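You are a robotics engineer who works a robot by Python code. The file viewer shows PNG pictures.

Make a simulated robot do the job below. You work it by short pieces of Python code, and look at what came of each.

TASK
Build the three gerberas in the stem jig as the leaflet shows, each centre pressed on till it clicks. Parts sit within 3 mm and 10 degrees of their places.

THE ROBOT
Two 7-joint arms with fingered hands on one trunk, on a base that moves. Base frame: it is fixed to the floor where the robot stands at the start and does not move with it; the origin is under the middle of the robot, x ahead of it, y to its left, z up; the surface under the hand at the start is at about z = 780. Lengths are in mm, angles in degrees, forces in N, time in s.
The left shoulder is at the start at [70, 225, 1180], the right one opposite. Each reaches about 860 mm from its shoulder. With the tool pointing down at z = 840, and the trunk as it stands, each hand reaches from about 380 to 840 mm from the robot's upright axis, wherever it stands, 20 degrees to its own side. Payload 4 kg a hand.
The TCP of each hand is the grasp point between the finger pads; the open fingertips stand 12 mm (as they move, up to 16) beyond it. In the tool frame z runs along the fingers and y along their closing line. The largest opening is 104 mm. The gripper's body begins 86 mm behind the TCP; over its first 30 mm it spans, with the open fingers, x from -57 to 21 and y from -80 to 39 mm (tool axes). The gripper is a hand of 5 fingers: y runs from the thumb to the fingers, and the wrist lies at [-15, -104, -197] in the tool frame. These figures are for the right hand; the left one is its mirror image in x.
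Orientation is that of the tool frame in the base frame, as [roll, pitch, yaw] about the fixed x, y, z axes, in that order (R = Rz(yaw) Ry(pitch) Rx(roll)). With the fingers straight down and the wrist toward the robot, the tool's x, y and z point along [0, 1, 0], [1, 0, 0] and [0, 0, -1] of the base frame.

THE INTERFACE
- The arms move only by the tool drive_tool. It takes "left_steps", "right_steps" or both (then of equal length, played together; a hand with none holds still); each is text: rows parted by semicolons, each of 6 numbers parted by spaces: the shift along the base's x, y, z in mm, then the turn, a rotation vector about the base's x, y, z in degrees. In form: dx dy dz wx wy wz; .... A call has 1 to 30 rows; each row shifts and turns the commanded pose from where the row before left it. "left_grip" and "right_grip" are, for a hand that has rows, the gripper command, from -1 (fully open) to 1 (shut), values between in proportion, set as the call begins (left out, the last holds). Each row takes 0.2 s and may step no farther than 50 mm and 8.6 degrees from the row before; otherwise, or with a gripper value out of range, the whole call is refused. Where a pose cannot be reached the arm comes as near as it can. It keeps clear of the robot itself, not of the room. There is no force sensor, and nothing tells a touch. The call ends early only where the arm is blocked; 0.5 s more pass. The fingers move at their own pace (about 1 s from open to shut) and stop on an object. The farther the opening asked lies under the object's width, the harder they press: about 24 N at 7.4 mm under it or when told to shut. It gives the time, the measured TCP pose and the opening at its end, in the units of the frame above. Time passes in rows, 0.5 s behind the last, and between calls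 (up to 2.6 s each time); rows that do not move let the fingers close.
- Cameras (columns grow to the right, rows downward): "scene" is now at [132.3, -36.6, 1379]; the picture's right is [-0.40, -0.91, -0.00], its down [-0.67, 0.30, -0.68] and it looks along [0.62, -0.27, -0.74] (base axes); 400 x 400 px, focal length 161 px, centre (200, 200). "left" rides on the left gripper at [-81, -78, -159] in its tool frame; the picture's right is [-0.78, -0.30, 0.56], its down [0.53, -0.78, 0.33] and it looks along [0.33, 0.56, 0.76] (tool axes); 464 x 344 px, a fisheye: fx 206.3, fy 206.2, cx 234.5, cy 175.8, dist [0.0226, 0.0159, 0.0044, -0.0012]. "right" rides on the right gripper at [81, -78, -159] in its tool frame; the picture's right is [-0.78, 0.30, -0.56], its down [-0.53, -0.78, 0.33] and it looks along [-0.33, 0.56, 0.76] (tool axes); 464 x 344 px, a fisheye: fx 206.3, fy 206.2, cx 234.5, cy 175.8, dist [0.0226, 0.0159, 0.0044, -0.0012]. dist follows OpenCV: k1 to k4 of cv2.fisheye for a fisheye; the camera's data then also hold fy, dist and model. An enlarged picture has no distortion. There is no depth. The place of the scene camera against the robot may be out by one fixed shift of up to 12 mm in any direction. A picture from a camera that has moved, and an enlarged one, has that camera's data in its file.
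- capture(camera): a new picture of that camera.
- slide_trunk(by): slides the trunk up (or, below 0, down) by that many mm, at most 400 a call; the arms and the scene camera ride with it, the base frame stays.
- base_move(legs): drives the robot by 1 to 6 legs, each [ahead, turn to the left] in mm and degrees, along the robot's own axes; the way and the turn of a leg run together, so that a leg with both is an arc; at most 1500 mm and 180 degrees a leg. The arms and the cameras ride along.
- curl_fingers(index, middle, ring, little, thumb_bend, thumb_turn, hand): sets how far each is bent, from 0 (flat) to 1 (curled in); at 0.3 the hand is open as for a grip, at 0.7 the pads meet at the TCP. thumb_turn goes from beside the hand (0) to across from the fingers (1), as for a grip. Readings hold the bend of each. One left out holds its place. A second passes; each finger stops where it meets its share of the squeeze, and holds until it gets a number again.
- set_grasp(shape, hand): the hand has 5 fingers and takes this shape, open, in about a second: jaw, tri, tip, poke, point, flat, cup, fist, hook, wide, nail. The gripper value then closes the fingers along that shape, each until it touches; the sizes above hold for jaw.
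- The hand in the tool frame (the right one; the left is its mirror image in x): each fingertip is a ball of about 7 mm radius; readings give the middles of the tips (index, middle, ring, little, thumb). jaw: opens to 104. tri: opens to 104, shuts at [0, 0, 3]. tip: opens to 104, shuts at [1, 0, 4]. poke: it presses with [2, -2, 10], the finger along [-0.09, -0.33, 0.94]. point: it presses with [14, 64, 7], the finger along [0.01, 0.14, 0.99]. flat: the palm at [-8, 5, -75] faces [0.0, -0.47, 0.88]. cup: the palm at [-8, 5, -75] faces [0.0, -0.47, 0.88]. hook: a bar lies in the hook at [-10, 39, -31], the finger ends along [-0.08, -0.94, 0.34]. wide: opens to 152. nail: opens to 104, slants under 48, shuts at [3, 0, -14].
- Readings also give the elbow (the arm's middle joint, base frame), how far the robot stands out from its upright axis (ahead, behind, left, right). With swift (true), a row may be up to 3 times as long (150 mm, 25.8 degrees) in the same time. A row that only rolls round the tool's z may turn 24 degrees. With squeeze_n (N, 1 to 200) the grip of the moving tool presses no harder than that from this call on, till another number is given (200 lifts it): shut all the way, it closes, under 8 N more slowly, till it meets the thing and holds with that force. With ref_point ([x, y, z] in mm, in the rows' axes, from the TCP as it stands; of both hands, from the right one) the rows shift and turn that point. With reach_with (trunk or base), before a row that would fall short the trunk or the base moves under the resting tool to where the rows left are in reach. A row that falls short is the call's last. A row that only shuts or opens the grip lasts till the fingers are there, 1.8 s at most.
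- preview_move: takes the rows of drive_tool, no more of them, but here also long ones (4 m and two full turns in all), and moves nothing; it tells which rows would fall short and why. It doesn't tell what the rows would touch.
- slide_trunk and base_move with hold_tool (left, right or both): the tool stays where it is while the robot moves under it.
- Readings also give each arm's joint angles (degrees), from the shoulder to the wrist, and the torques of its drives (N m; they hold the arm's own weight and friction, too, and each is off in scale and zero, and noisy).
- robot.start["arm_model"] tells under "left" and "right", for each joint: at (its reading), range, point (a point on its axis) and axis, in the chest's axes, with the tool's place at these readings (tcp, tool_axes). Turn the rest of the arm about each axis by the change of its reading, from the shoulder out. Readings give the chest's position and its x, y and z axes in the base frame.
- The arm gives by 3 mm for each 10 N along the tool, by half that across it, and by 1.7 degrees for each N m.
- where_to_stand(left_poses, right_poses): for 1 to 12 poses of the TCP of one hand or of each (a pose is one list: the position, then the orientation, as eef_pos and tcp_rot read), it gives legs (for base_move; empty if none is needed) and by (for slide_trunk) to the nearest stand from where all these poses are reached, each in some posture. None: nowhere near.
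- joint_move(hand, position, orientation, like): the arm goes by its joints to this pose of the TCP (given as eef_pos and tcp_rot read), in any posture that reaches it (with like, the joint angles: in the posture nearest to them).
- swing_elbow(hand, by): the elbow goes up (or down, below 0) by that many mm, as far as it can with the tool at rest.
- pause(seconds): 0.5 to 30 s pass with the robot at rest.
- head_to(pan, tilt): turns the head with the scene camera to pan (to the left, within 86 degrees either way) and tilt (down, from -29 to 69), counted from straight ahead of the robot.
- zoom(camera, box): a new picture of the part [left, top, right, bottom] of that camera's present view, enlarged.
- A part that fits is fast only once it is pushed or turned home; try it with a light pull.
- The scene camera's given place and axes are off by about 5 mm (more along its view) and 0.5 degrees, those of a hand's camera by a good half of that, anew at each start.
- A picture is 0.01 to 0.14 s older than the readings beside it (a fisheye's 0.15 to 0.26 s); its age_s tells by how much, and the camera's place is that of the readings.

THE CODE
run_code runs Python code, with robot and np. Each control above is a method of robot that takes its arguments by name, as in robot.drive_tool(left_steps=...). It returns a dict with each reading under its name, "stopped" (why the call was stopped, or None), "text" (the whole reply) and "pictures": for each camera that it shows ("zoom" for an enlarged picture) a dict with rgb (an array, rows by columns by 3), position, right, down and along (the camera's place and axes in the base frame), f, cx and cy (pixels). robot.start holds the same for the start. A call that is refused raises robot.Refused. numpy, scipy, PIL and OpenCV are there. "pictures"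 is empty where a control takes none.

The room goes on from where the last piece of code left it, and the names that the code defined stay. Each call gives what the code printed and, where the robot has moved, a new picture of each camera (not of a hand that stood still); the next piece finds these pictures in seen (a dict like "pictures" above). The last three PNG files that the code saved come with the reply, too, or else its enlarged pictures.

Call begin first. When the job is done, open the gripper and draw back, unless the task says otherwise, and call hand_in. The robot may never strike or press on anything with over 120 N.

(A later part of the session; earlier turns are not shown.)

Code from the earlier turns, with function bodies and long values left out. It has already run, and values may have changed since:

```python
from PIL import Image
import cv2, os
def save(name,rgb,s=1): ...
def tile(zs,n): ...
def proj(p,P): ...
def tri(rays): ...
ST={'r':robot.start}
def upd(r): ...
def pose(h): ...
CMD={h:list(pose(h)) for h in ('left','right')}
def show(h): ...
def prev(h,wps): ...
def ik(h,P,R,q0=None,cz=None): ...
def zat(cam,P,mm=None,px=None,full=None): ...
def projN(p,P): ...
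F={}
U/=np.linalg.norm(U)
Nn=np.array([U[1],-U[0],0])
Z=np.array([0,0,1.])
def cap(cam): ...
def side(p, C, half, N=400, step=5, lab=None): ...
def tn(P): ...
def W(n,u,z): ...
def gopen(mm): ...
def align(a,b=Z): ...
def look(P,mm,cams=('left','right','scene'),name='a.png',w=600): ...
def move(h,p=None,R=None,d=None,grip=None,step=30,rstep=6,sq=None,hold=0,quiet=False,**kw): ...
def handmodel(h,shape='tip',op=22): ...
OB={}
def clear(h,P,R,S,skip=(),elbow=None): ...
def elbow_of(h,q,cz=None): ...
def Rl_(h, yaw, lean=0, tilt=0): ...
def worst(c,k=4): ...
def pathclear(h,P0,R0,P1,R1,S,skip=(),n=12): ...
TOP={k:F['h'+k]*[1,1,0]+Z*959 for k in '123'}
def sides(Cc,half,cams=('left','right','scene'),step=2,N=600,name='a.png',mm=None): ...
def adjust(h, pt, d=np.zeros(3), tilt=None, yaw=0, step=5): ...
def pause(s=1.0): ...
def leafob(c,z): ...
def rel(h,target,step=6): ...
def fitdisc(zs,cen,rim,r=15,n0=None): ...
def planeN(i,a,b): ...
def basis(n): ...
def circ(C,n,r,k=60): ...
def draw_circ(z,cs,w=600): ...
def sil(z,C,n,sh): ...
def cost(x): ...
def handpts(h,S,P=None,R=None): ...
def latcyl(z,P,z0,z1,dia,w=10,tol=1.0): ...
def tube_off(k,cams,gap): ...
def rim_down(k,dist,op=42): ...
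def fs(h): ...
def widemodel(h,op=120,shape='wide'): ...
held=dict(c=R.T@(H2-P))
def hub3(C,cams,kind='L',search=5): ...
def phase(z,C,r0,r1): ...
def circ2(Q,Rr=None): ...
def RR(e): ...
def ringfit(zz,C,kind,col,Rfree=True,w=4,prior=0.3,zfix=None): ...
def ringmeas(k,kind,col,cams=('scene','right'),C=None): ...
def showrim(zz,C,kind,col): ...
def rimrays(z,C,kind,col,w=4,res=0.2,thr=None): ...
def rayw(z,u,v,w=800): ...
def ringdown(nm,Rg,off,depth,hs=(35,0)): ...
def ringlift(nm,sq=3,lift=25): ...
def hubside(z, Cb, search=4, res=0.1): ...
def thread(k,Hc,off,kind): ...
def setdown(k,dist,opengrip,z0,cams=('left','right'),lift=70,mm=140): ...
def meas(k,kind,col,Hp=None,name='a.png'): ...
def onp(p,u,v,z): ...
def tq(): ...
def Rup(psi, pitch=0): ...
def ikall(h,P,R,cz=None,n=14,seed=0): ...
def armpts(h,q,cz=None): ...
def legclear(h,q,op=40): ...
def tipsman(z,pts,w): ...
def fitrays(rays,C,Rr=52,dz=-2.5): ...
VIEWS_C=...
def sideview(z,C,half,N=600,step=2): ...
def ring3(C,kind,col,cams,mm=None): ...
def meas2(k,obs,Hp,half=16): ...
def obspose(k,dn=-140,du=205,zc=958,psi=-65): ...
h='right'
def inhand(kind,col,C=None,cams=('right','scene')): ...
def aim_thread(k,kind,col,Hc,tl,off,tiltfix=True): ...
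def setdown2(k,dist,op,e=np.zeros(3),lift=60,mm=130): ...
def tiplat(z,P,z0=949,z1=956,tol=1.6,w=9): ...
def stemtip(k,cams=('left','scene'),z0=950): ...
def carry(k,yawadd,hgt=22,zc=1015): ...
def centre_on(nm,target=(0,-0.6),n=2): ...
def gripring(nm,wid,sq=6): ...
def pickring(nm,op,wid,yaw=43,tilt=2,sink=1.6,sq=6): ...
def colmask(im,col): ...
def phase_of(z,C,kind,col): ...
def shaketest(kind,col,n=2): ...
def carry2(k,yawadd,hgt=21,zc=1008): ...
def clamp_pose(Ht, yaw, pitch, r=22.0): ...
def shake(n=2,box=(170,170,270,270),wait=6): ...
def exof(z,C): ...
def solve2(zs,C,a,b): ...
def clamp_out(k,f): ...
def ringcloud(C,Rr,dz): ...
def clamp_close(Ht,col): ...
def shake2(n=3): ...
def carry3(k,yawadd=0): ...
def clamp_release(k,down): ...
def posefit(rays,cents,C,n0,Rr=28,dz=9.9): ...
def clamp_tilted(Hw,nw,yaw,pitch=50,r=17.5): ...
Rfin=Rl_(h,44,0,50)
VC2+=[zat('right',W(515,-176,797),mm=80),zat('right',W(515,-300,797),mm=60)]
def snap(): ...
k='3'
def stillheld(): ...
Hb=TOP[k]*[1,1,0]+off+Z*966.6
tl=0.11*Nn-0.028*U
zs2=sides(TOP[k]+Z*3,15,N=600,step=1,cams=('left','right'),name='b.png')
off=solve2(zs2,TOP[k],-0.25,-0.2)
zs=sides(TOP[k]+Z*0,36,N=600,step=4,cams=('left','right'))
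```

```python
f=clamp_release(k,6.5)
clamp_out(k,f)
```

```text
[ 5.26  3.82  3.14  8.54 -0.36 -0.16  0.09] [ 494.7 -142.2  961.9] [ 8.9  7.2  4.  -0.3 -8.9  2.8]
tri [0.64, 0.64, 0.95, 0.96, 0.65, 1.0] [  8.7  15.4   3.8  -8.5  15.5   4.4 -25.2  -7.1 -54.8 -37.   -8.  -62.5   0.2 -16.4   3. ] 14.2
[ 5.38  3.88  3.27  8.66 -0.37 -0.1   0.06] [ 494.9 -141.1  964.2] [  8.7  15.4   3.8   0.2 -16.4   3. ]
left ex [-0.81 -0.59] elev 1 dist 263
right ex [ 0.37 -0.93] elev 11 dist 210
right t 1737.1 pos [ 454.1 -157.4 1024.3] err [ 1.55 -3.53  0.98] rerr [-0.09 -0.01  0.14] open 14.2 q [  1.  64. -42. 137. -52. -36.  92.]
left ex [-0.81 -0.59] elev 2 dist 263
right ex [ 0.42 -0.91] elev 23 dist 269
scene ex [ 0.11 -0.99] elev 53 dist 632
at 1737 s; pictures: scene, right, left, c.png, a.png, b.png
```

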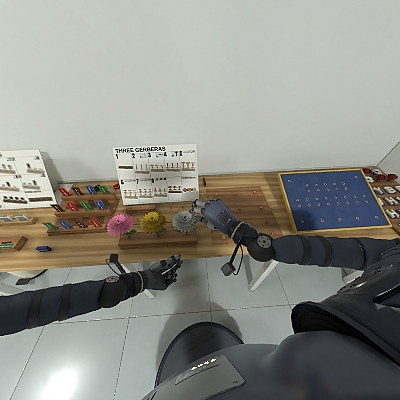

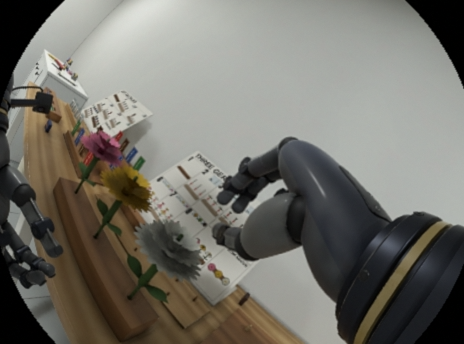

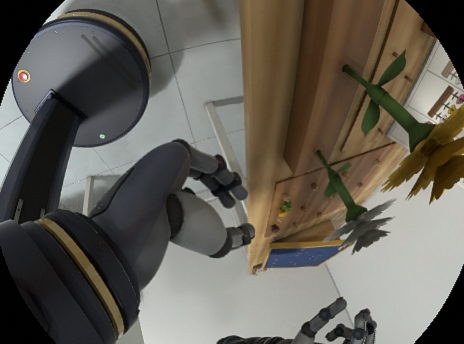

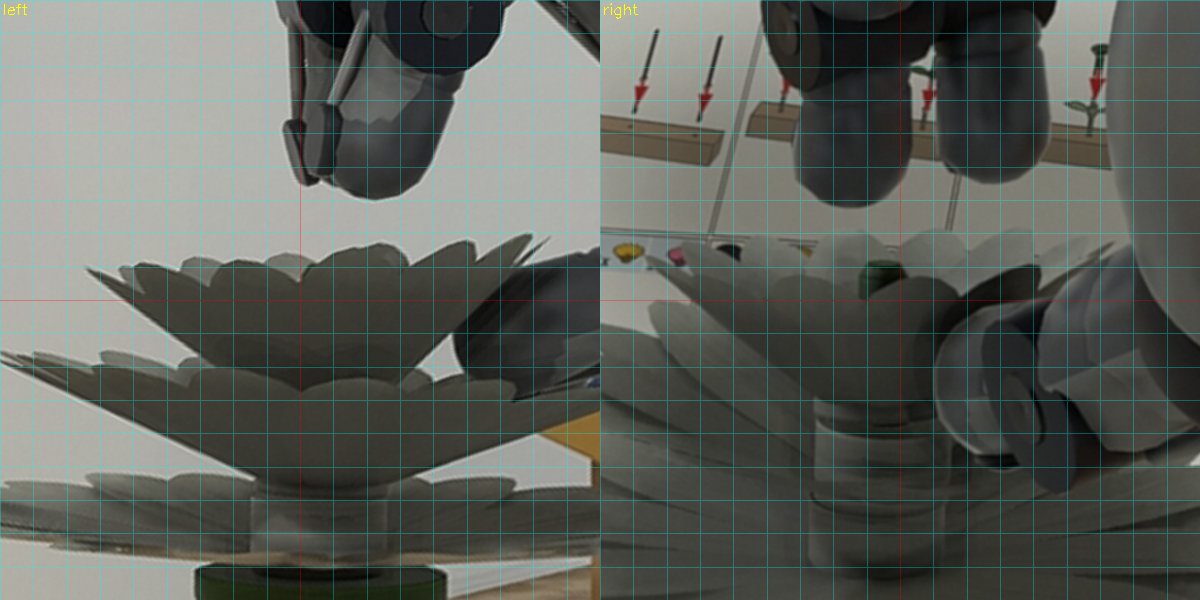

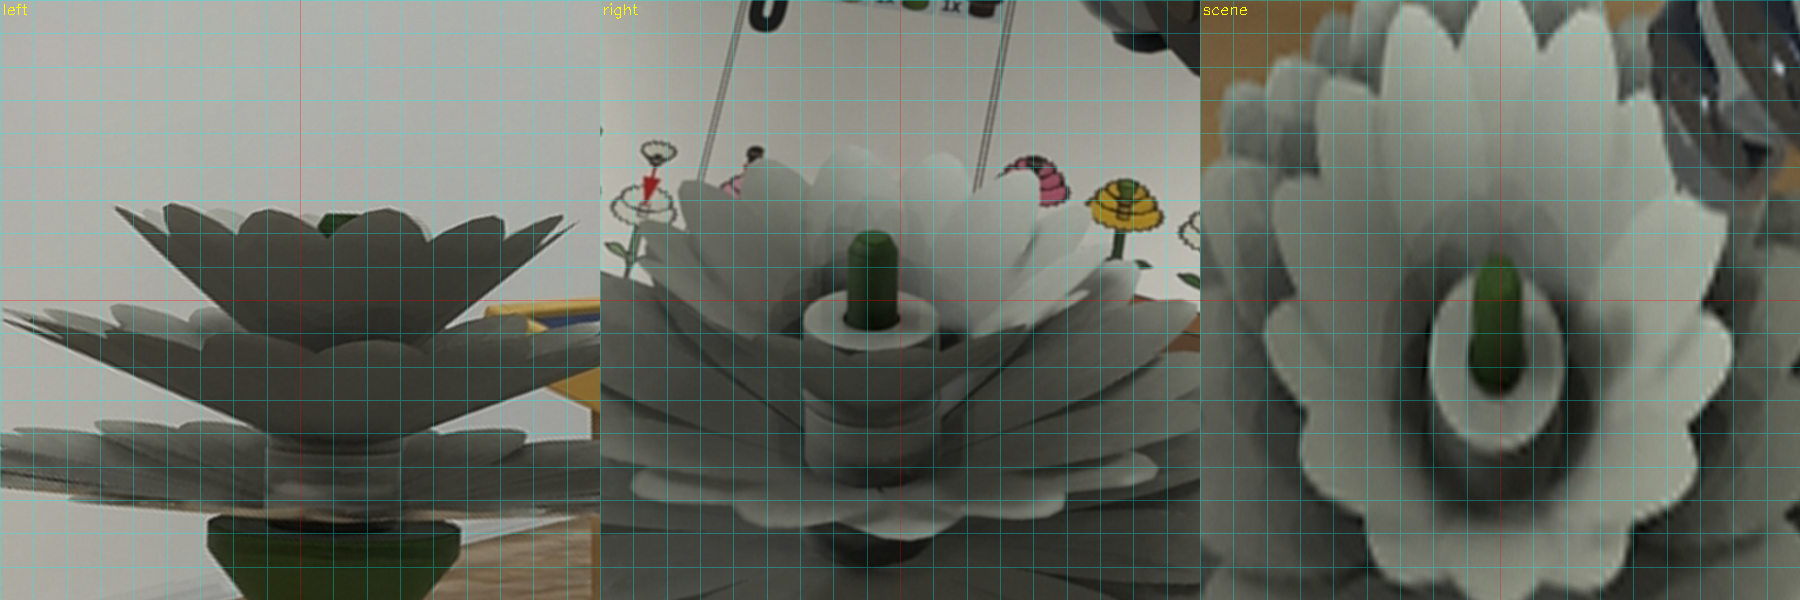

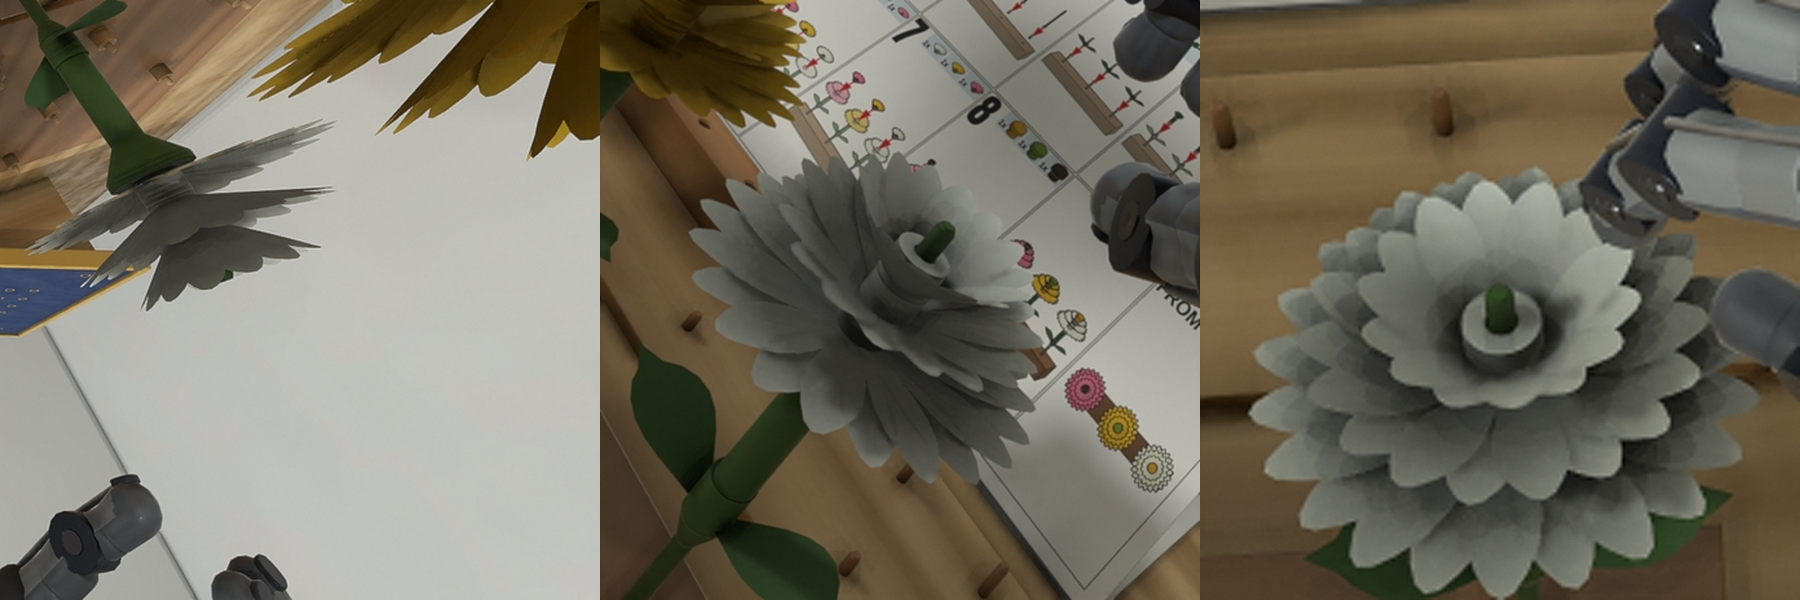

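```python
OB['S3']=ringcloud(TOP['3']-Z*9,28,9.9)
print(len(VIEWS_C),[type(v) for v in VIEWS_C],len(VC2))
zsA=zat('scene',W(515,-176,797),mm=80); zsB=zat('scene',W(515,-300,797),mm=60)
VV=VC2+[zsA,zsB]
save('a.png',tile([np.array(Image.fromarray(z['rgb']).resize((450,450))) for z in VV if z],4))
for z in VV: print(z['cam'],tn(z['position']))
```

```text
6 [<class 'dict'>, <class 'dict'>, <class 'dict'>, <class 'dict'>, <class 'dict'>, <class 'dict'>] 5
right [ 364.91 -243.41  906.51]
right [ 364.91 -243.41  906.51]
right [ 365.65 -355.69  906.72]
right [ 464.63 -314.4   978.01]
right [ 464.63 -314.4   978.01]
scene [ 147.01    9.86 1451.93]
scene [ 147.01    9.86 1451.93]
at 1737 s; pictures: a.png
```

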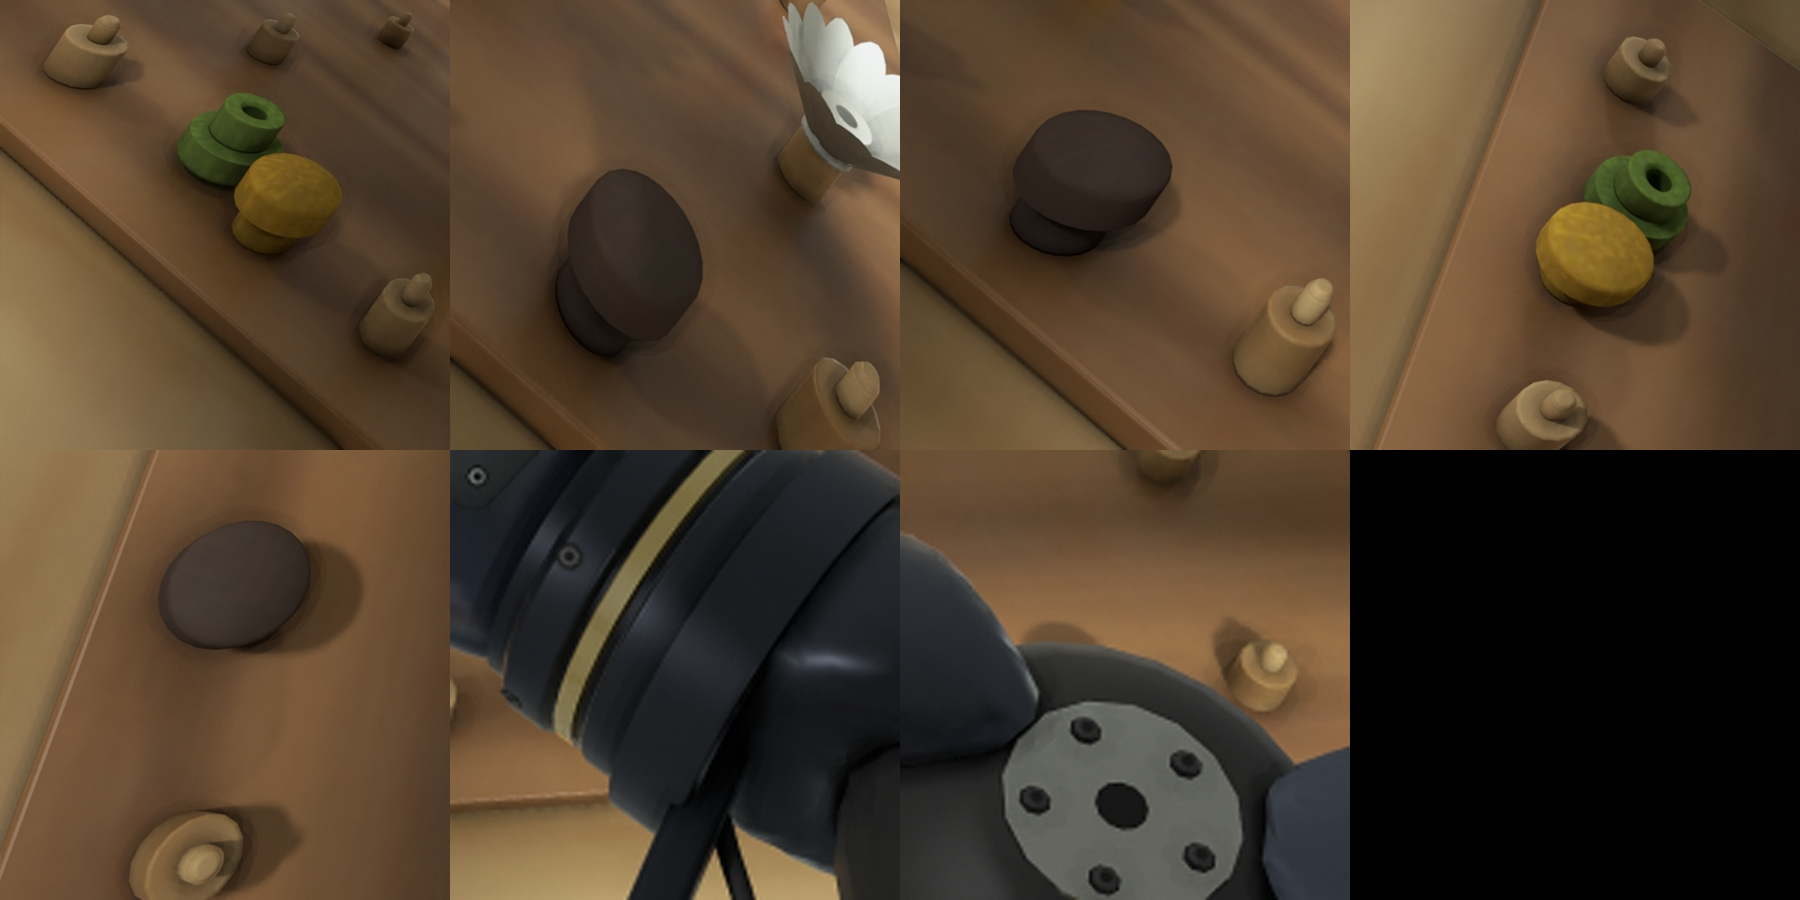

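```python
for z in VIEWS_C: print(z['cam'],tn(z['position']),tn(z['along']))
Cd=tri([rayw(VC2[1],186,250,450),rayw(VC2[2],196,163,450),rayw(VC2[4],236,133,450)]); print(tn(Cd[0]),Cd[1])
Co=tri([rayw(VC2[0],295,185,450),rayw(VC2[3],247,248,450)]); print(tn(Co[0]),Co[1])
Cg=tri([rayw(VC2[0],254,110,450),rayw(VC2[3],308,180,450)]); print(tn(Cg[0]),Cg[1])
ims=[]
for z in VIEWS_C:
    u,v=proj(z,Cd[0]); 
    C_=Cd[0] if 0<u<z['rgb'].shape[1] and 0<v<z['rgb'].shape[0] else (Co[0]+Cg[0])/2
    C_=C_*[1,1,0]+Z*797
    im,ex=side(z,C_,20 if C_[1]<-420 else 30,600,2); ims.append(im); d=C_-z['position']; print(tn(C_),tn(ex),'elev',np.degrees(np.arctan2(-d[2],np.hypot(*d[:2]))))
save('a.png',tile(ims,3))
```

```text
scene [146.97   9.95 927.83] [ 0.68 -0.03 -0.73]
scene [146.97   9.95 927.83] [ 0.68 -0.03 -0.73]
scene [146.91   9.82 833.23] [ 0.68 -0.03 -0.73]
scene [146.91   9.82 833.23] [ 0.68 -0.03 -0.73]
scene [146.91   9.82 833.23] [ 0.68 -0.03 -0.73]
scene [146.91   9.82 833.23] [ 0.68 -0.03 -0.73]
[ 506.06 -289.76  801.19] [0.62 0.34 0.33]
[ 511.   -182.82  804.94] [0.57 0.57]
[ 519.54 -157.39  807.99] [0.68 0.68]
[ 515.27 -170.11  797.  ] [-0.44 -0.9   0.  ] elev 17.69930977755693
[ 506.06 -289.76  797.  ] [-0.64 -0.77  0.  ] elev 15.626744750303468
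[ 515.27 -170.11  797.  ] [-0.44 -0.9   0.  ] elev 5.050228437113723
[ 506.06 -289.76  797.  ] [-0.64 -0.77  0.  ] elev 4.429384265136248
[ 515.27 -170.11  797.  ] [-0.44 -0.9   0.  ] elev 5.050228437113723
[ 515.27 -170.11  797.  ] [-0.44 -0.9   0.  ] elev 5.050228437113723
at 1737 s; pictures: a.png
```

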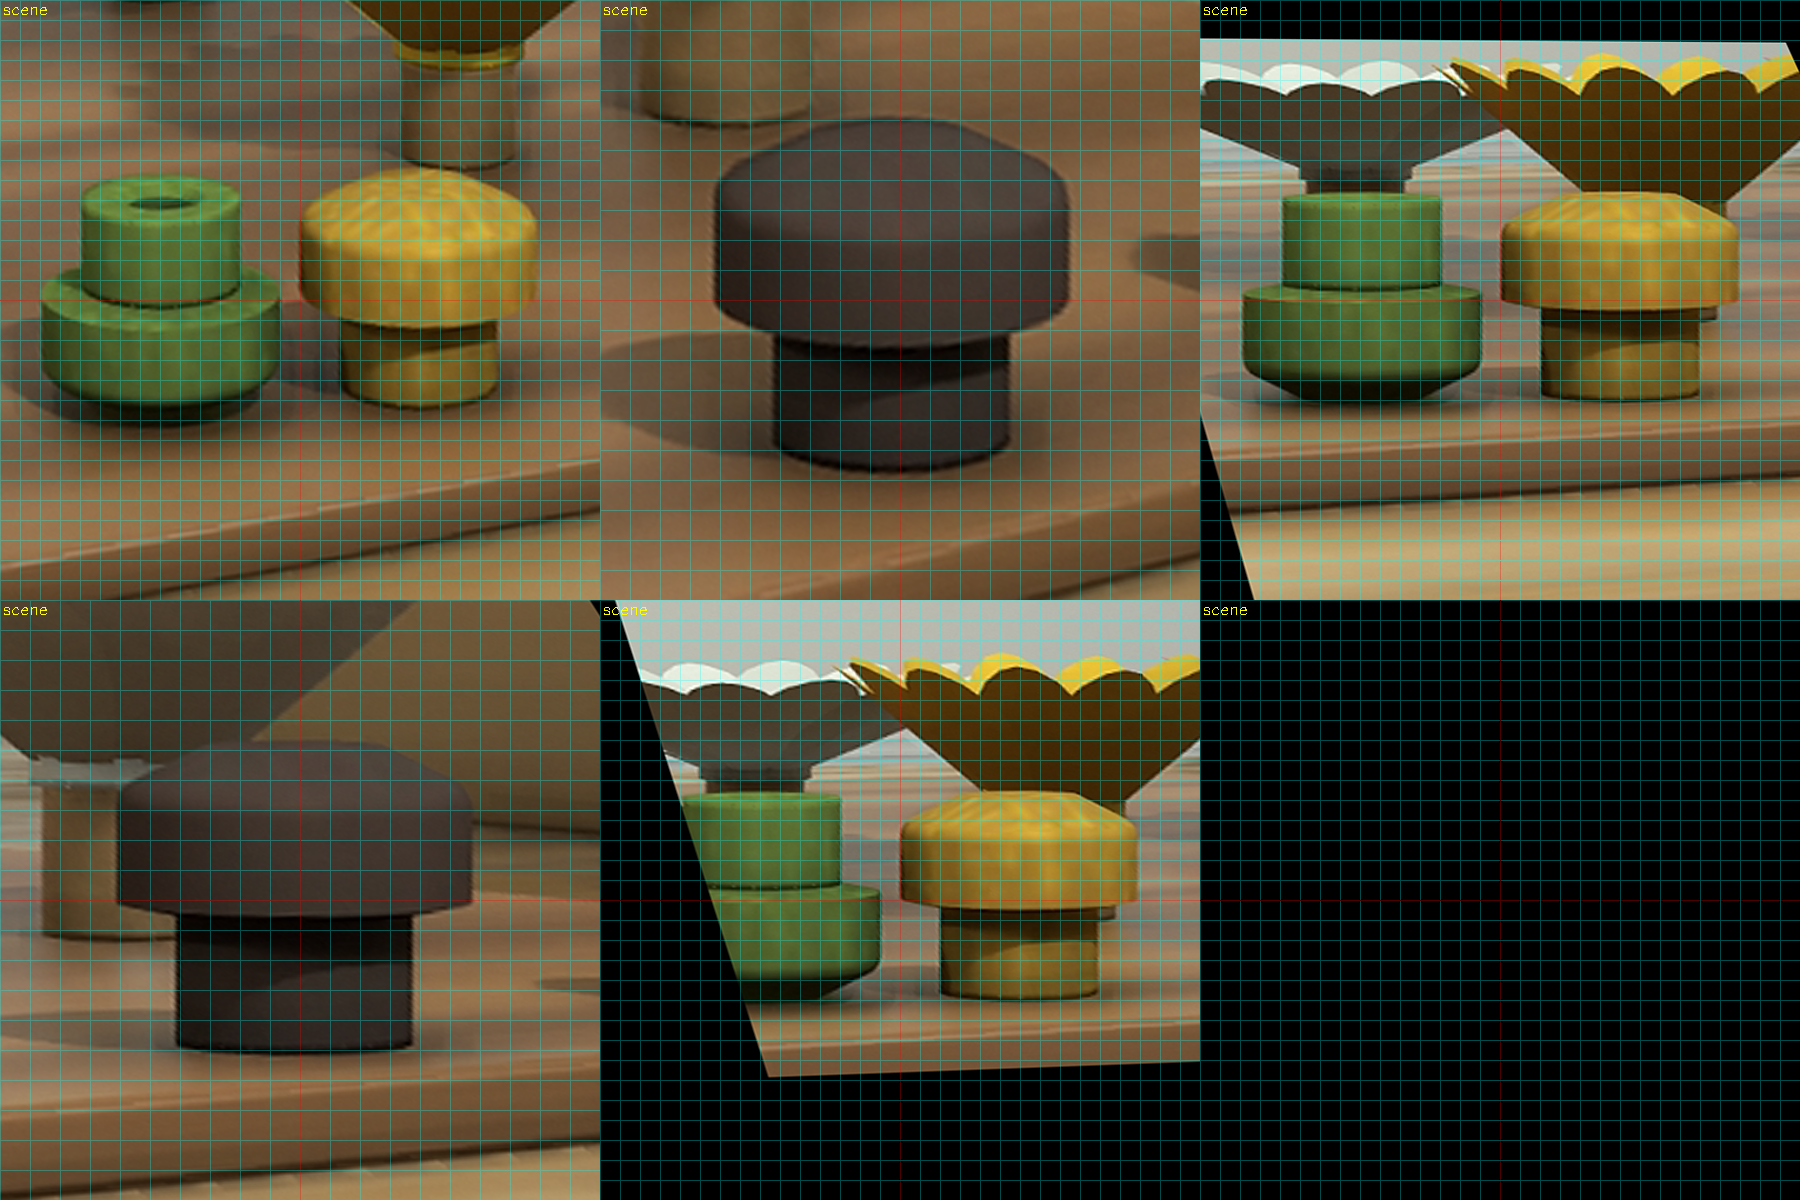

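```python
F['Cd']=W(506.1,-289.6,787.3); F['Co']=W(511.0,-182.8,787.3); F['Cg']=W(519.5,-157.4,787.3)
def cylcloud(C,up=True):
    pts=[]
    for z_,r in ((1,8),(5,8),(9.3,12),(13,12),(17,12),(20,5)):
        for a in np.radians(np.arange(0,360,15)): pts.append(C+np.array([r*np.cos(a),r*np.sin(a),z_ if up else 20.2-z_]))
    return np.array(pts)
OB.pop('centres',None); OB['Cd']=cylcloud(F['Cd']); OB['Co']=cylcloud(F['Co']); OB['Cg']=cylcloud(F['Cg'],False)
S40=handmodel(h,'tri',40); S22=handmodel(h,'tri',22)
qn=ST['r'][h+'_joint angles']
for yaw in (0,20,40,60):
    Rg=Rl_(h,yaw); Pg=F['Cd']+Z*18
    q=ik(h,Pg,Rg,q0=qn); print('pick',yaw,np.round(q[0]),q[1],worst(clear(h,Pg,Rg,S40,skip=('Cd',),elbow=elbow_of(h,q[0])),3))
sc=cap('scene')['position']
def vis(P,R,S,pt,cam):
    C_=P+S[:,:3]@R.T; d=cam-pt; d/=np.linalg.norm(d); t=(C_-pt)@d
    return (np.linalg.norm(np.cross(C_-pt,d),axis=1)-S[:,3])[t>0].min()
for k in '123':
  for yaw in (20,40,60,70,80,90,100):
    Rg=Rl_(h,yaw); Pg=TOP[k]*[1,1,0]+Z*980
    q=ik(h,Pg,Rg,q0=[10,55,-46,110,-50,-10,90]); print(k,yaw,np.round(q[0]),round(q[1],1),'vis %.0f'%vis(Pg,Rg,S22,Pg-Z*22,sc))
print({j:(v['range']) for j,v in enumerate(robot.start['arm_model']['right']['joints'])} if 'joints' in robot.start['arm_model']['right'] else robot.start['arm_model']['right'].keys())
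```

```text
pick 0 [  3.  85. -53. 114.   7. -40.  98.] 0.0 [('table', 9.0), ('pegs', 28.0), ('Co', 81.9)]
pick 20 [  6.  89. -57. 110.   5. -21.  84.] 0.0 [('table', 9.0), ('pegs', 33.3), ('Co', 71.1)]
pick 40 [  8.  89. -58. 103.  63.  -6.  12.] 0.0 [('table', 9.0), ('pegs', 26.9), ('Co', 60.9)]
pick 60 [ 15.  87. -61.  96. -44.  19. 103.] 0.0 [('table', 9.0), ('pegs', 18.3), ('Co', 54.1)]
1 20 [ 80.  -0. -90.  74.  44. -79.  80.] 0.0 vis -2
1 40 [ 76.   5. -85.  77.  45. -69.  58.] 0.0 vis -7
1 60 [ 74.   8. -80.  76.  54. -60.  31.] 0.0 vis -1
1 70 [ 73.   8. -78.  73.  62. -58.  16.] 0.0 vis 2
1 80 [ 73.   8. -77.  70.  71. -57.  -1.] 0.0 vis 5
1 90 [ 73.   7. -75.  65.  79. -58. -17.] 0.0 vis 8
1 100 [ 82.   6. -91.  59. -76.  52. 146.] 0.0 vis 10
2 20 [ 81.  22. -93. 102.  44. -80.  85.] 0.0 vis -6
2 40 [ 74.  27. -84. 103.  44. -71.  60.] 0.0 vis -3
2 60 [ 69.  29. -77. 100.  54. -63.  31.] 0.0 vis 3
2 70 [ 68.  30. -74.  97.  62. -61.  16.] 0.0 vis 6
2 80 [ 67.  29. -72.  94.  70. -60.   1.] 0.0 vis 8
2 90 [ 107.   21. -130.   90.  -52.   23.  152.] 0.0 vis 10
2 100 [ 82.  28. -92.  85. -79.  50. 150.] 0.0 vis 12
3 20 [ 75.  45. -88. 120.  40. -80.  79.] 0.0 vis -3
3 40 [ 66.  49. -77. 119.  46. -68.  52.] 0.0 vis 2
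3 60 [ 61.  51. -70. 115.  59. -60.  23.] 0.0 vis 7
3 70 [ 61.  51. -68. 111.  68. -59.   7.] 0.0 vis 10
3 80 [ 61.  50. -66. 108.  77. -59.  -8.] 0.0 vis 12
3 90 [ 67.  50. -74. 104. -91.  57. 157.] 0.0 vis 13
3 100 [ 77.  49. -86.  99. -78.  54. 142.] 0.0 vis 11
dict_keys(['at', 'range', 'point', 'axis', 'slides', 'tcp', 'tool_axes'])
at 1737 s; pictures: none, as the robot has not moved
```

```python
print(robot.start['arm_model']['right']['range'])
Rg=Rl_(h,35); Pg=F['Cd']+Z*18
Rmid=Rl_(h,40,0,25)
wps=[(W(520,-120,1030),Rmid),(W(510,-270,930),Rg),(Pg+Z*50,Rg)]
prev(h,wps)
p0,R0=CMD[h]
for p1,R1 in wps:
    print(pathclear(h,p0,R0,p1,R1,S40)); p0,R0=p1,R1
for p1,R1 in wps: move(h,p1,R1,step=25,rstep=4,grip=gopen(40))
rel(h,Pg+Z*45); fs(h)
zs=look(F['Cd']+Z*12,60,name='a.png')
```

```text
[[-66.0, 170.0], [-23.0, 147.0], [-147.0, 147.0], [2.0, 144.0], [-164.0, 164.0], [-115.0, 115.0], [-172.0, 172.0]]
every row is in reach
right fingertips at the last pose, as now bent (base frame): [[389.0, -437.0, 850.0], [393.0, -455.0, 850.0], [376.0, -476.0, 909.0], [378.0, -488.0, 916.0], [361.0, -454.0, 851.0]]
[('S3', 56.7), ('M3', 58.1), ('L3', 67.0), ('stem3', 78.0), ('cal3', 92.3)]
[('Cd', 113.5), ('pegs', 114.0), ('Co', 126.2), ('table', 133.7), ('S3', 136.3)]
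[('Cd', 42.5), ('pegs', 52.9), ('table', 59.0), ('Co', 79.9), ('Cg', 104.1)]
right t 1739.2 pos [ 448.8 -295.6 1028.3] err [ 1.89 -3.92 -1.7 ] rerr [-0.   -0.   -0.16] open 37.0 q [  4. 102. -33. 136.  -8. -23.  97.]
right t 1741.2 pos [ 388.6 -433.4  929.3] err [ 2.72 -4.33 -0.7 ] rerr [-0.22  0.05 -0.06] open 37.0 q [-12. 114. -36. 120.   2.  -6.  96.]
right t 1742.5 pos [ 375.6 -450.5  853.8] err [ 0.13 -4.38 -1.5 ] rerr [-0.22  0.05  0.04] open 37.0 q [-19. 101. -33. 111.  -2.  -6.  89.]
right miss [ 2.21 -1.29 -0.7 ]
tri [0.55, 0.54, 0.95, 0.96, 0.56, 1.0] [  8.6  27.7   4.1  -9.1  27.1   4.1 -25.2  -7.1 -54.8 -37.   -8.  -62.5   0.  -28.3   2.8] 37.0
at 1744 s; pictures: scene, right, left, a.png
```

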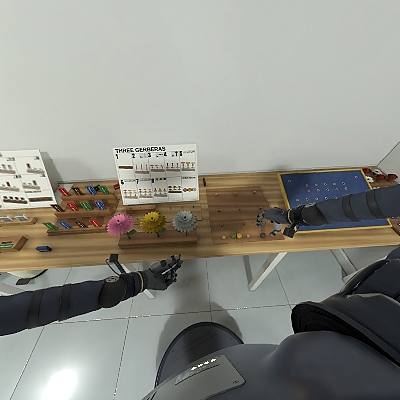

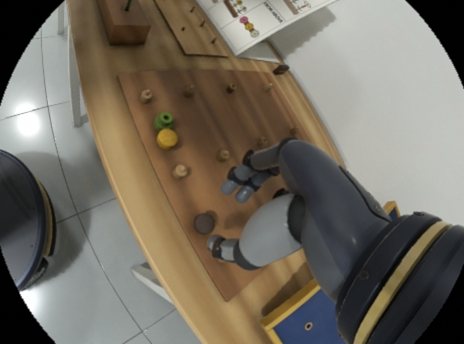

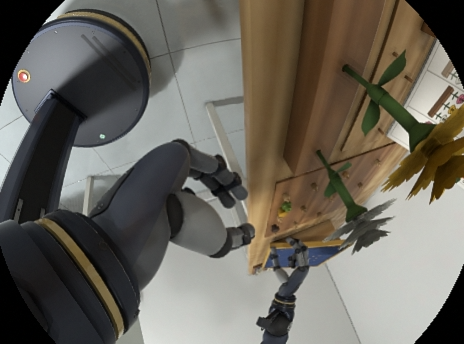

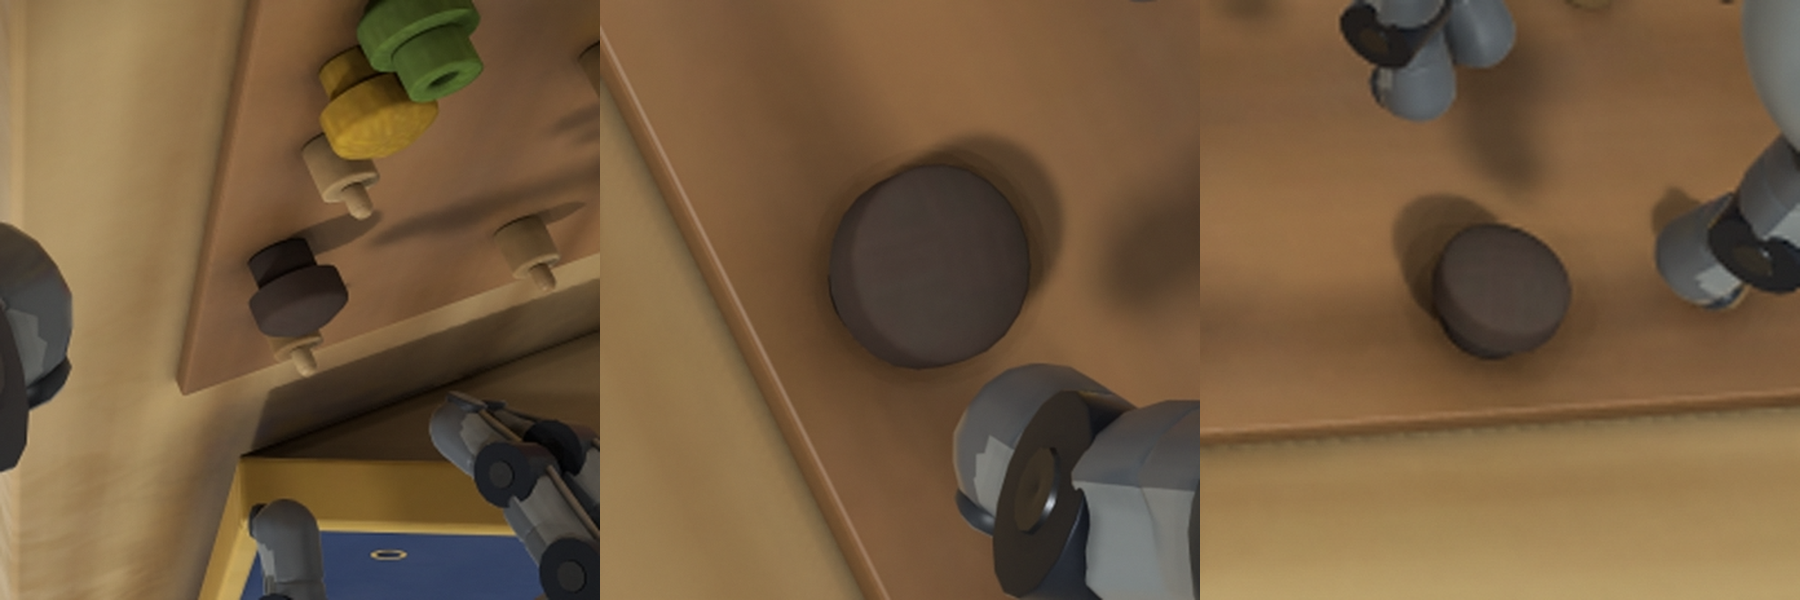

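```python
PROF=[(9.3,12),(16.6,12),(17.4,11.3),(20.2,5)]
def cmodel(C,ax=Z,prof=PROF,n=48):
    Q=align(np.array(ax,float)); th=np.linspace(0,2*np.pi,n,endpoint=False)
    return np.vstack([C+(np.c_[r*np.cos(th),r*np.sin(th),z_+0*th])@Q.T for z_,r in prof])
def silfit(z,C,ax=Z,search=6,prof=PROF,disp=450,mask=None):
    u,v=projN(z,cmodel(C,ax,prof)); pts=np.c_[u,v].astype(np.float32); H=cv2.convexHull(pts)[:,0]
    Hs=[];Ns=[]
    for a,b in zip(H,np.roll(H,-1,0)):
        L=np.linalg.norm(b-a); m=max(int(L/2),1)
        for t in (np.arange(m)+.5)/m: Hs.append(a+(b-a)*t); Ns.append(np.array([(b-a)[1],-(b-a)[0]])/L)
    Hs=np.array(Hs); Ns=np.array(Ns)
    im=np.log(cv2.GaussianBlur(z['rgb'].astype(np.float32),(0,0),1.2)+15); gx=np.gradient(im,axis=1); gy=np.gradient(im,axis=0)
    mid=C+np.array(ax)*13; sc=z['f']/((mid-z['position'])@z['along']); s=search*sc
    def score(dx,dy):
        X=(Hs[:,0]+dx-.5).astype(np.float32)[None]; Y=(Hs[:,1]+dy-.5).astype(np.float32)[None]
        a=cv2.remap(gx,X,Y,cv2.INTER_LINEAR)[0]; b=cv2.remap(gy,X,Y,cv2.INTER_LINEAR)[0]
        return np.sqrt(np.minimum(np.linalg.norm(a*Ns[:,:1]+b*Ns[:,1:],axis=1),0.25)).mean()
    best=max((score(dx,dy),dx,dy) for dx in np.arange(-s,s,1.5) for dy in np.arange(-s,s,1.5))
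    best=max((score(best[1]+dx,best[2]+dy),best[1]+dx,best[2]+dy) for dx in np.arange(-1.5,1.6,.25) for dy in np.arange(-1.5,1.6,.25))
    uc,vc=proj(z,mid); ray=rayw(z,uc+best[1],vc+best[2],z['rgb'].shape[1])
    d=np.array(Image.fromarray(z['rgb']).resize((disp,disp))); k_=disp/z['rgb'].shape[1]
    for p in Hs[::4]: cv2.circle(d,(int((p[0]+best[1])*k_),int((p[1]+best[2])*k_)),1,(255,0,0),-1)
    return ray,best[0],d
def cfit(C,cams,ax=Z,search=6,zs=None,name='a.png',prof=PROF,mm=55):
    rs=[];ims=[]; mid=C+np.array(ax)*13
    for i,c in enumerate(cams):
        z=zs[i] if zs else zat(c,mid,mm=mm); ray,s,d=silfit(z,C,ax,search,prof); rs.append(ray); ims.append(d)
        o,dd=ray; print(c,'score %.2f'%s,'on plane',tn(o+dd*(mid[2]-o[2])/dd[2]-mid)[:2] if abs(dd[2])>0.3 else '', 'miss',tn(o+dd*((mid-o)@dd)-mid))
    save(name,tile(ims,len(ims)))
    if len(rs)>1:
        P,e=tri(rs); print('fit',tn(P-mid),e); return P-np.array(ax)*13
    return rs
Cn=cfit(F['Cd'],('left','right','scene'))
```

```text
left score 0.43 on plane  miss [ 0.24 -0.01  0.25]
right score 0.27 on plane [2.33 0.94] miss [1.89 1.02 0.86]
scene score 0.33 on plane [ 2.09 -0.66] miss [ 1.55 -0.22  0.96]
fit [1.02 0.52 1.05] [1.12 0.88 0.7 ]
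at 1744 s; pictures: a.png
```

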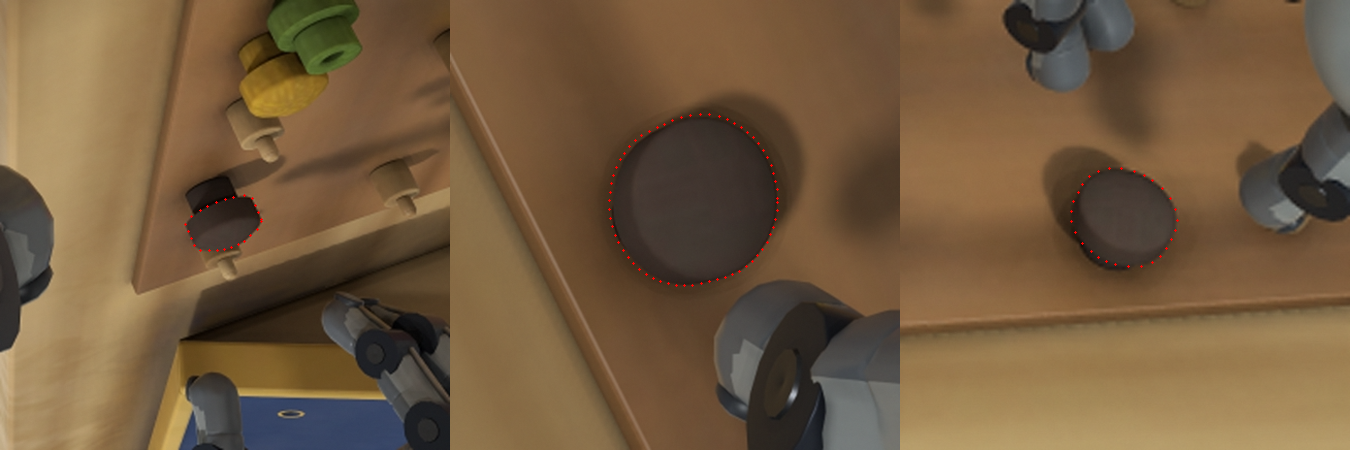

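```python
F['Cd']=F['Cd']+1.8*Nn+0.6*U
P,R=obspose('1',zc=990,psi=-58); move('left',P+Nn*-25,R,step=20,quiet=True); move('left',P,R,step=12); 
Pg=F['Cd']+Z*18
rel(h,Pg+Z*20,step=6); rel(h,Pg+Z*5,step=3); rel(h,Pg,step=2); fs(h); tq()
Cn=cfit(F['Cd'],('right','scene'),search=4)
P,R=pose(h); print(R.T@(F['Cd']-P))
```

```text
left t 1747.6 pos [491.9 177.2 911.6] err [ 1.2   1.53 -0.4 ] rerr [-0.   -0.   -0.16] open 21.4 q [  83.   59. -126.   95.  -13.   29. -111.]
right miss [ 0.81 -1.53  0.5 ]
right miss [-1.96  0.22 -1.  ]
right miss [ 1.28 -0.19  0.4 ]
tri [0.55, 0.54, 0.95, 0.96, 0.56, 1.0] [  8.6  27.7   4.1  -9.1  27.1   4.1 -25.2  -7.1 -54.8 -37.   -8.  -62.5   0.  -28.3   2.8] 37.0
[ 4.92  2.97  3.14  1.97 -0.02  0.13  0.02] [ 378.5 -446.8  805.7] [  8.6  27.7   4.1   0.  -28.3   2.8]
right score 0.26 on plane [-1.01 -1.42] miss [-0.8  -1.47 -0.32]
scene score 0.30 on plane [ 0.39 -1.43] miss [ 0.07 -1.16  0.57]
fit [ 0.46 -1.75 -1.27] [0.56 0.56]
[ 0.95 -0.9  18.4 ]
at 1753 s; pictures: scene, right, left, a.png
```

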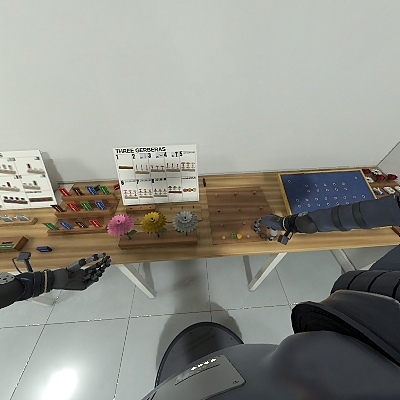

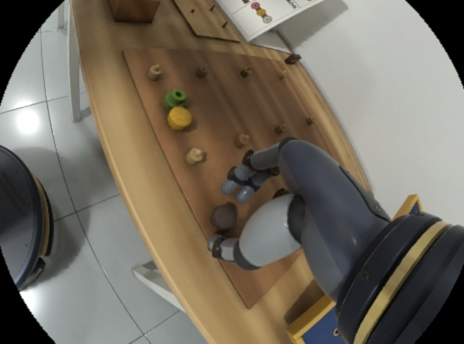

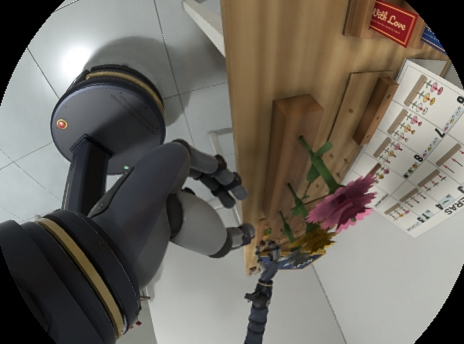

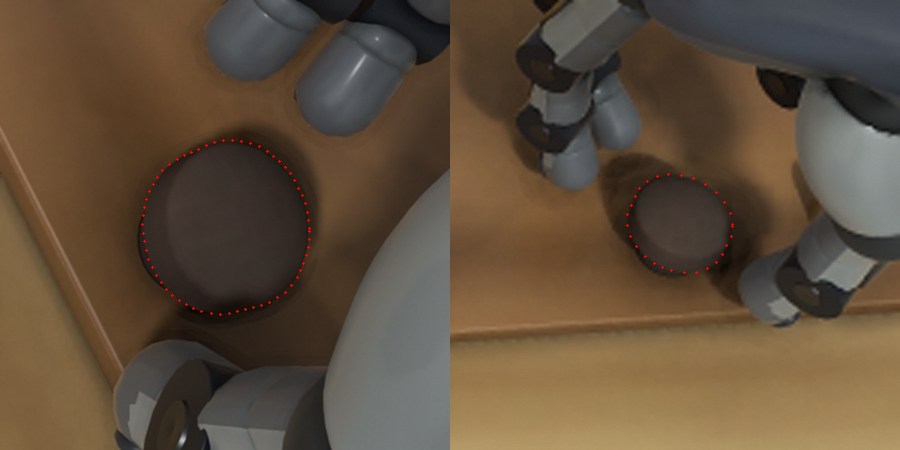

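```python
move(h,d=R@[0,-1.6,0.4],step=1,quiet=True); pause(0.5); show(h)
move(h,grip=1,sq=5,hold=8,quiet=True); pause(0.6); fs(h); tq()
move(h,d=Z*20,step=4,quiet=True); pause(0.6); fs(h)
P,R=pose(h); Cn=cfit(P+R@[0,0,18],('right','scene'),search=4); print(R.T@(Cn-P))
```

```text
right t 1754.5 pos [ 375.6 -446.3  804.7] err [ 0.  -3.5 -1.7] rerr [-0.22  0.05 -0.06] open 37.0 q [-68.  95.  13. 105. -11.  -8.  94.]
tri [0.64, 0.63, 1.0, 1.0, 0.64, 1.0] [  9.1  14.5   3.4  -9.   15.6   4.6 -24.7  -5.1 -64.4 -36.8  -5.6 -69.8   0.5 -15.2   3.4] 14.8
[ 5.11  3.47  3.18  1.48 -0.06  0.06  0.07] [ 375.5 -446.2  804.7] [  9.1  14.5   3.4   0.5 -15.2   3.4]
tri [0.64, 0.63, 1.0, 1.0, 0.64, 1.0] [  9.1  14.5   3.4  -9.   15.6   4.6 -24.7  -5.1 -64.4 -36.8  -5.6 -69.8   0.5 -15.2   3.4] 14.8
right score 0.31 on plane [0.65 0.89] miss [0.51 0.92 0.21]
scene score 0.34 on plane [ 2.23 -0.53] miss [ 1.66 -0.06  0.98]
fit [-0.06  1.    2.46] [0.78 0.78]
[ 0.84  0.52 15.54]
at 1760 s; pictures: scene, right, left, a.png
```

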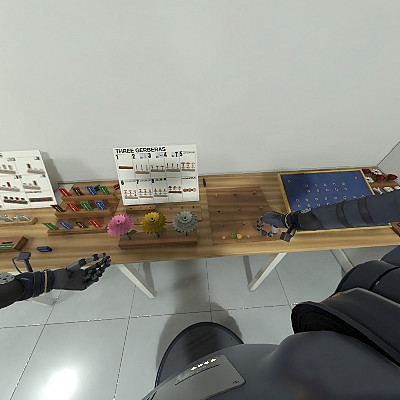

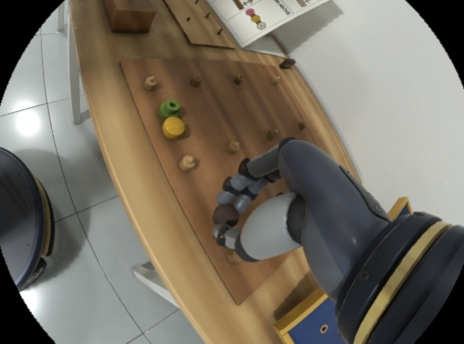

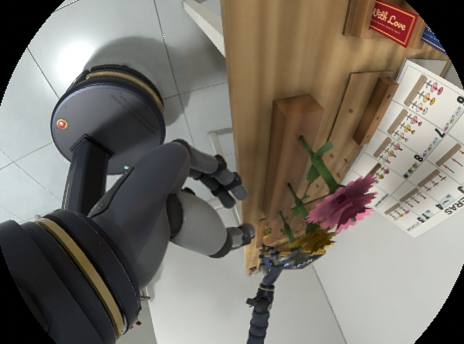

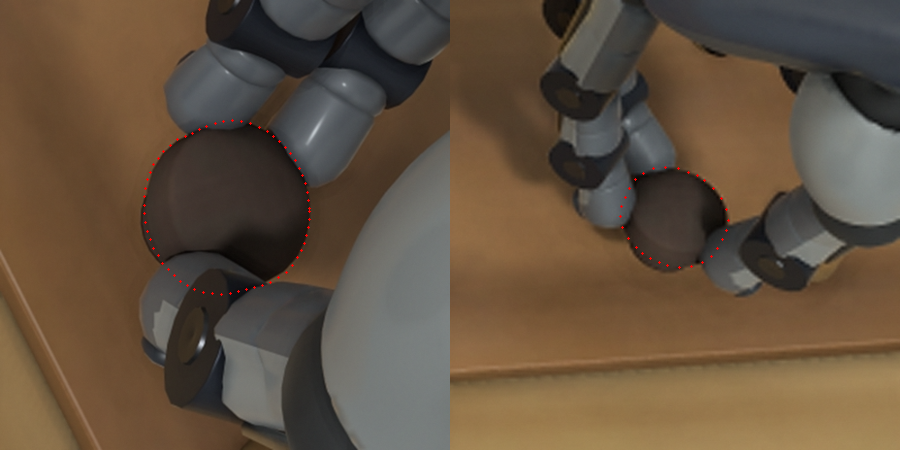

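```python
held['c']=np.array([0.5,0.3,17.4])  # boss bottom in the tool
show(h); print(ST['r'][h+'_elbow'])
k='1'
R1=Rl_(h,60)
wps=[(W(560,-270,900),Rg),(W(600,-100,1010),Rl_(h,45)),(W(560,100,1015),Rl_(h,55)),(TOP[k]*[1,1,0]+Z*1010,R1),(TOP[k]*[1,1,0]+Z*990,R1)]
r=prev(h,wps)
```

```text
right t 1759.8 pos [ 376.8 -447.6  825.2] err [ 1.2 -4.8 -1.2] rerr [-0.22  0.05 -0.06] open 14.8 q [-40.  97. -14. 108.  -7.  -7.  91.]
[109.4, -555.1, 1273.8]
every row is in reach
right fingertips at the last pose, as now bent (base frame): [[606.0, 118.0, 985.0], [620.0, 105.0, 985.0], [614.0, 80.0, 1053.0], [621.0, 70.0, 1058.0], [589.0, 92.0, 986.0]]
at 1760 s; pictures: scene
```

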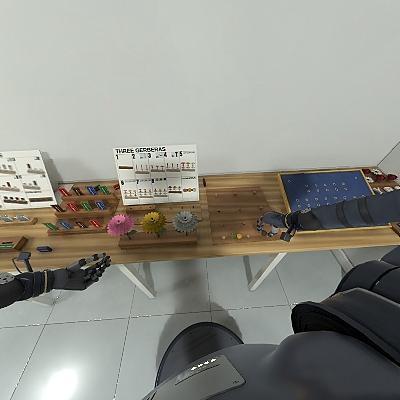

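```python
r=upd(robot.swing_elbow(hand=h,by=-110)); print(r['text'][:300]); pause(0.6); show(h); print(ST['r'][h+'_elbow']); fs(h)
P,R=pose(h); Cn=cfit(P+R@[0,0,18],('right','scene'),search=4); print(R.T@(Cn-P))
r=prev(h,wps)
```

```text
t: 1762.5
left_eef_pos: [491.5, 177.3, 911.6]
left_tcp_rot: [-90.0, 0.0, -168.1]
left_opening: 21.4
left_shape: tri
left_bend: [0.62, 0.61, 0.95, 0.96, 0.62, 1.0]
left_fingertips: [[-8.3, 18.0, 4.5], [8.4, 18.1, 4.2], [25.0, -6.8, -55.2], [36.4, -8.7, -61.6], [0.6, -18.4, 3.6]]
left_joint angles: [7
right t 1763.1 pos [ 376.6 -447.6  825.1] err [ 1.  -4.8 -1.3] rerr [-0.19 -0.05 -0.06] open 14.8 q [-32.  88. -16. 106.  37. -10.  40.]
[75.5, -555.0, 1247.1]
tri [0.64, 0.63, 1.0, 1.0, 0.64, 1.0] [  9.1  14.5   3.4  -9.   15.6   4.6 -24.7  -5.1 -64.4 -36.8  -5.6 -69.8   0.5 -15.2   3.4] 14.8
right score 0.31 on plane [0.74 0.88] miss [0.57 0.91 0.26]
scene score 0.34 on plane [ 2.09 -0.53] miss [ 1.57 -0.1   0.93]
fit [-0.12  0.99  2.55] [0.7 0.7]
[ 0.87  0.47 15.45]
every row is in reach
right fingertips at the last pose, as now bent (base frame): [[606.0, 118.0, 985.0], [620.0, 105.0, 985.0], [614.0, 80.0, 1053.0], [621.0, 70.0, 1058.0], [589.0, 92.0, 986.0]]
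at 1763 s; pictures: scene, left, a.png
```

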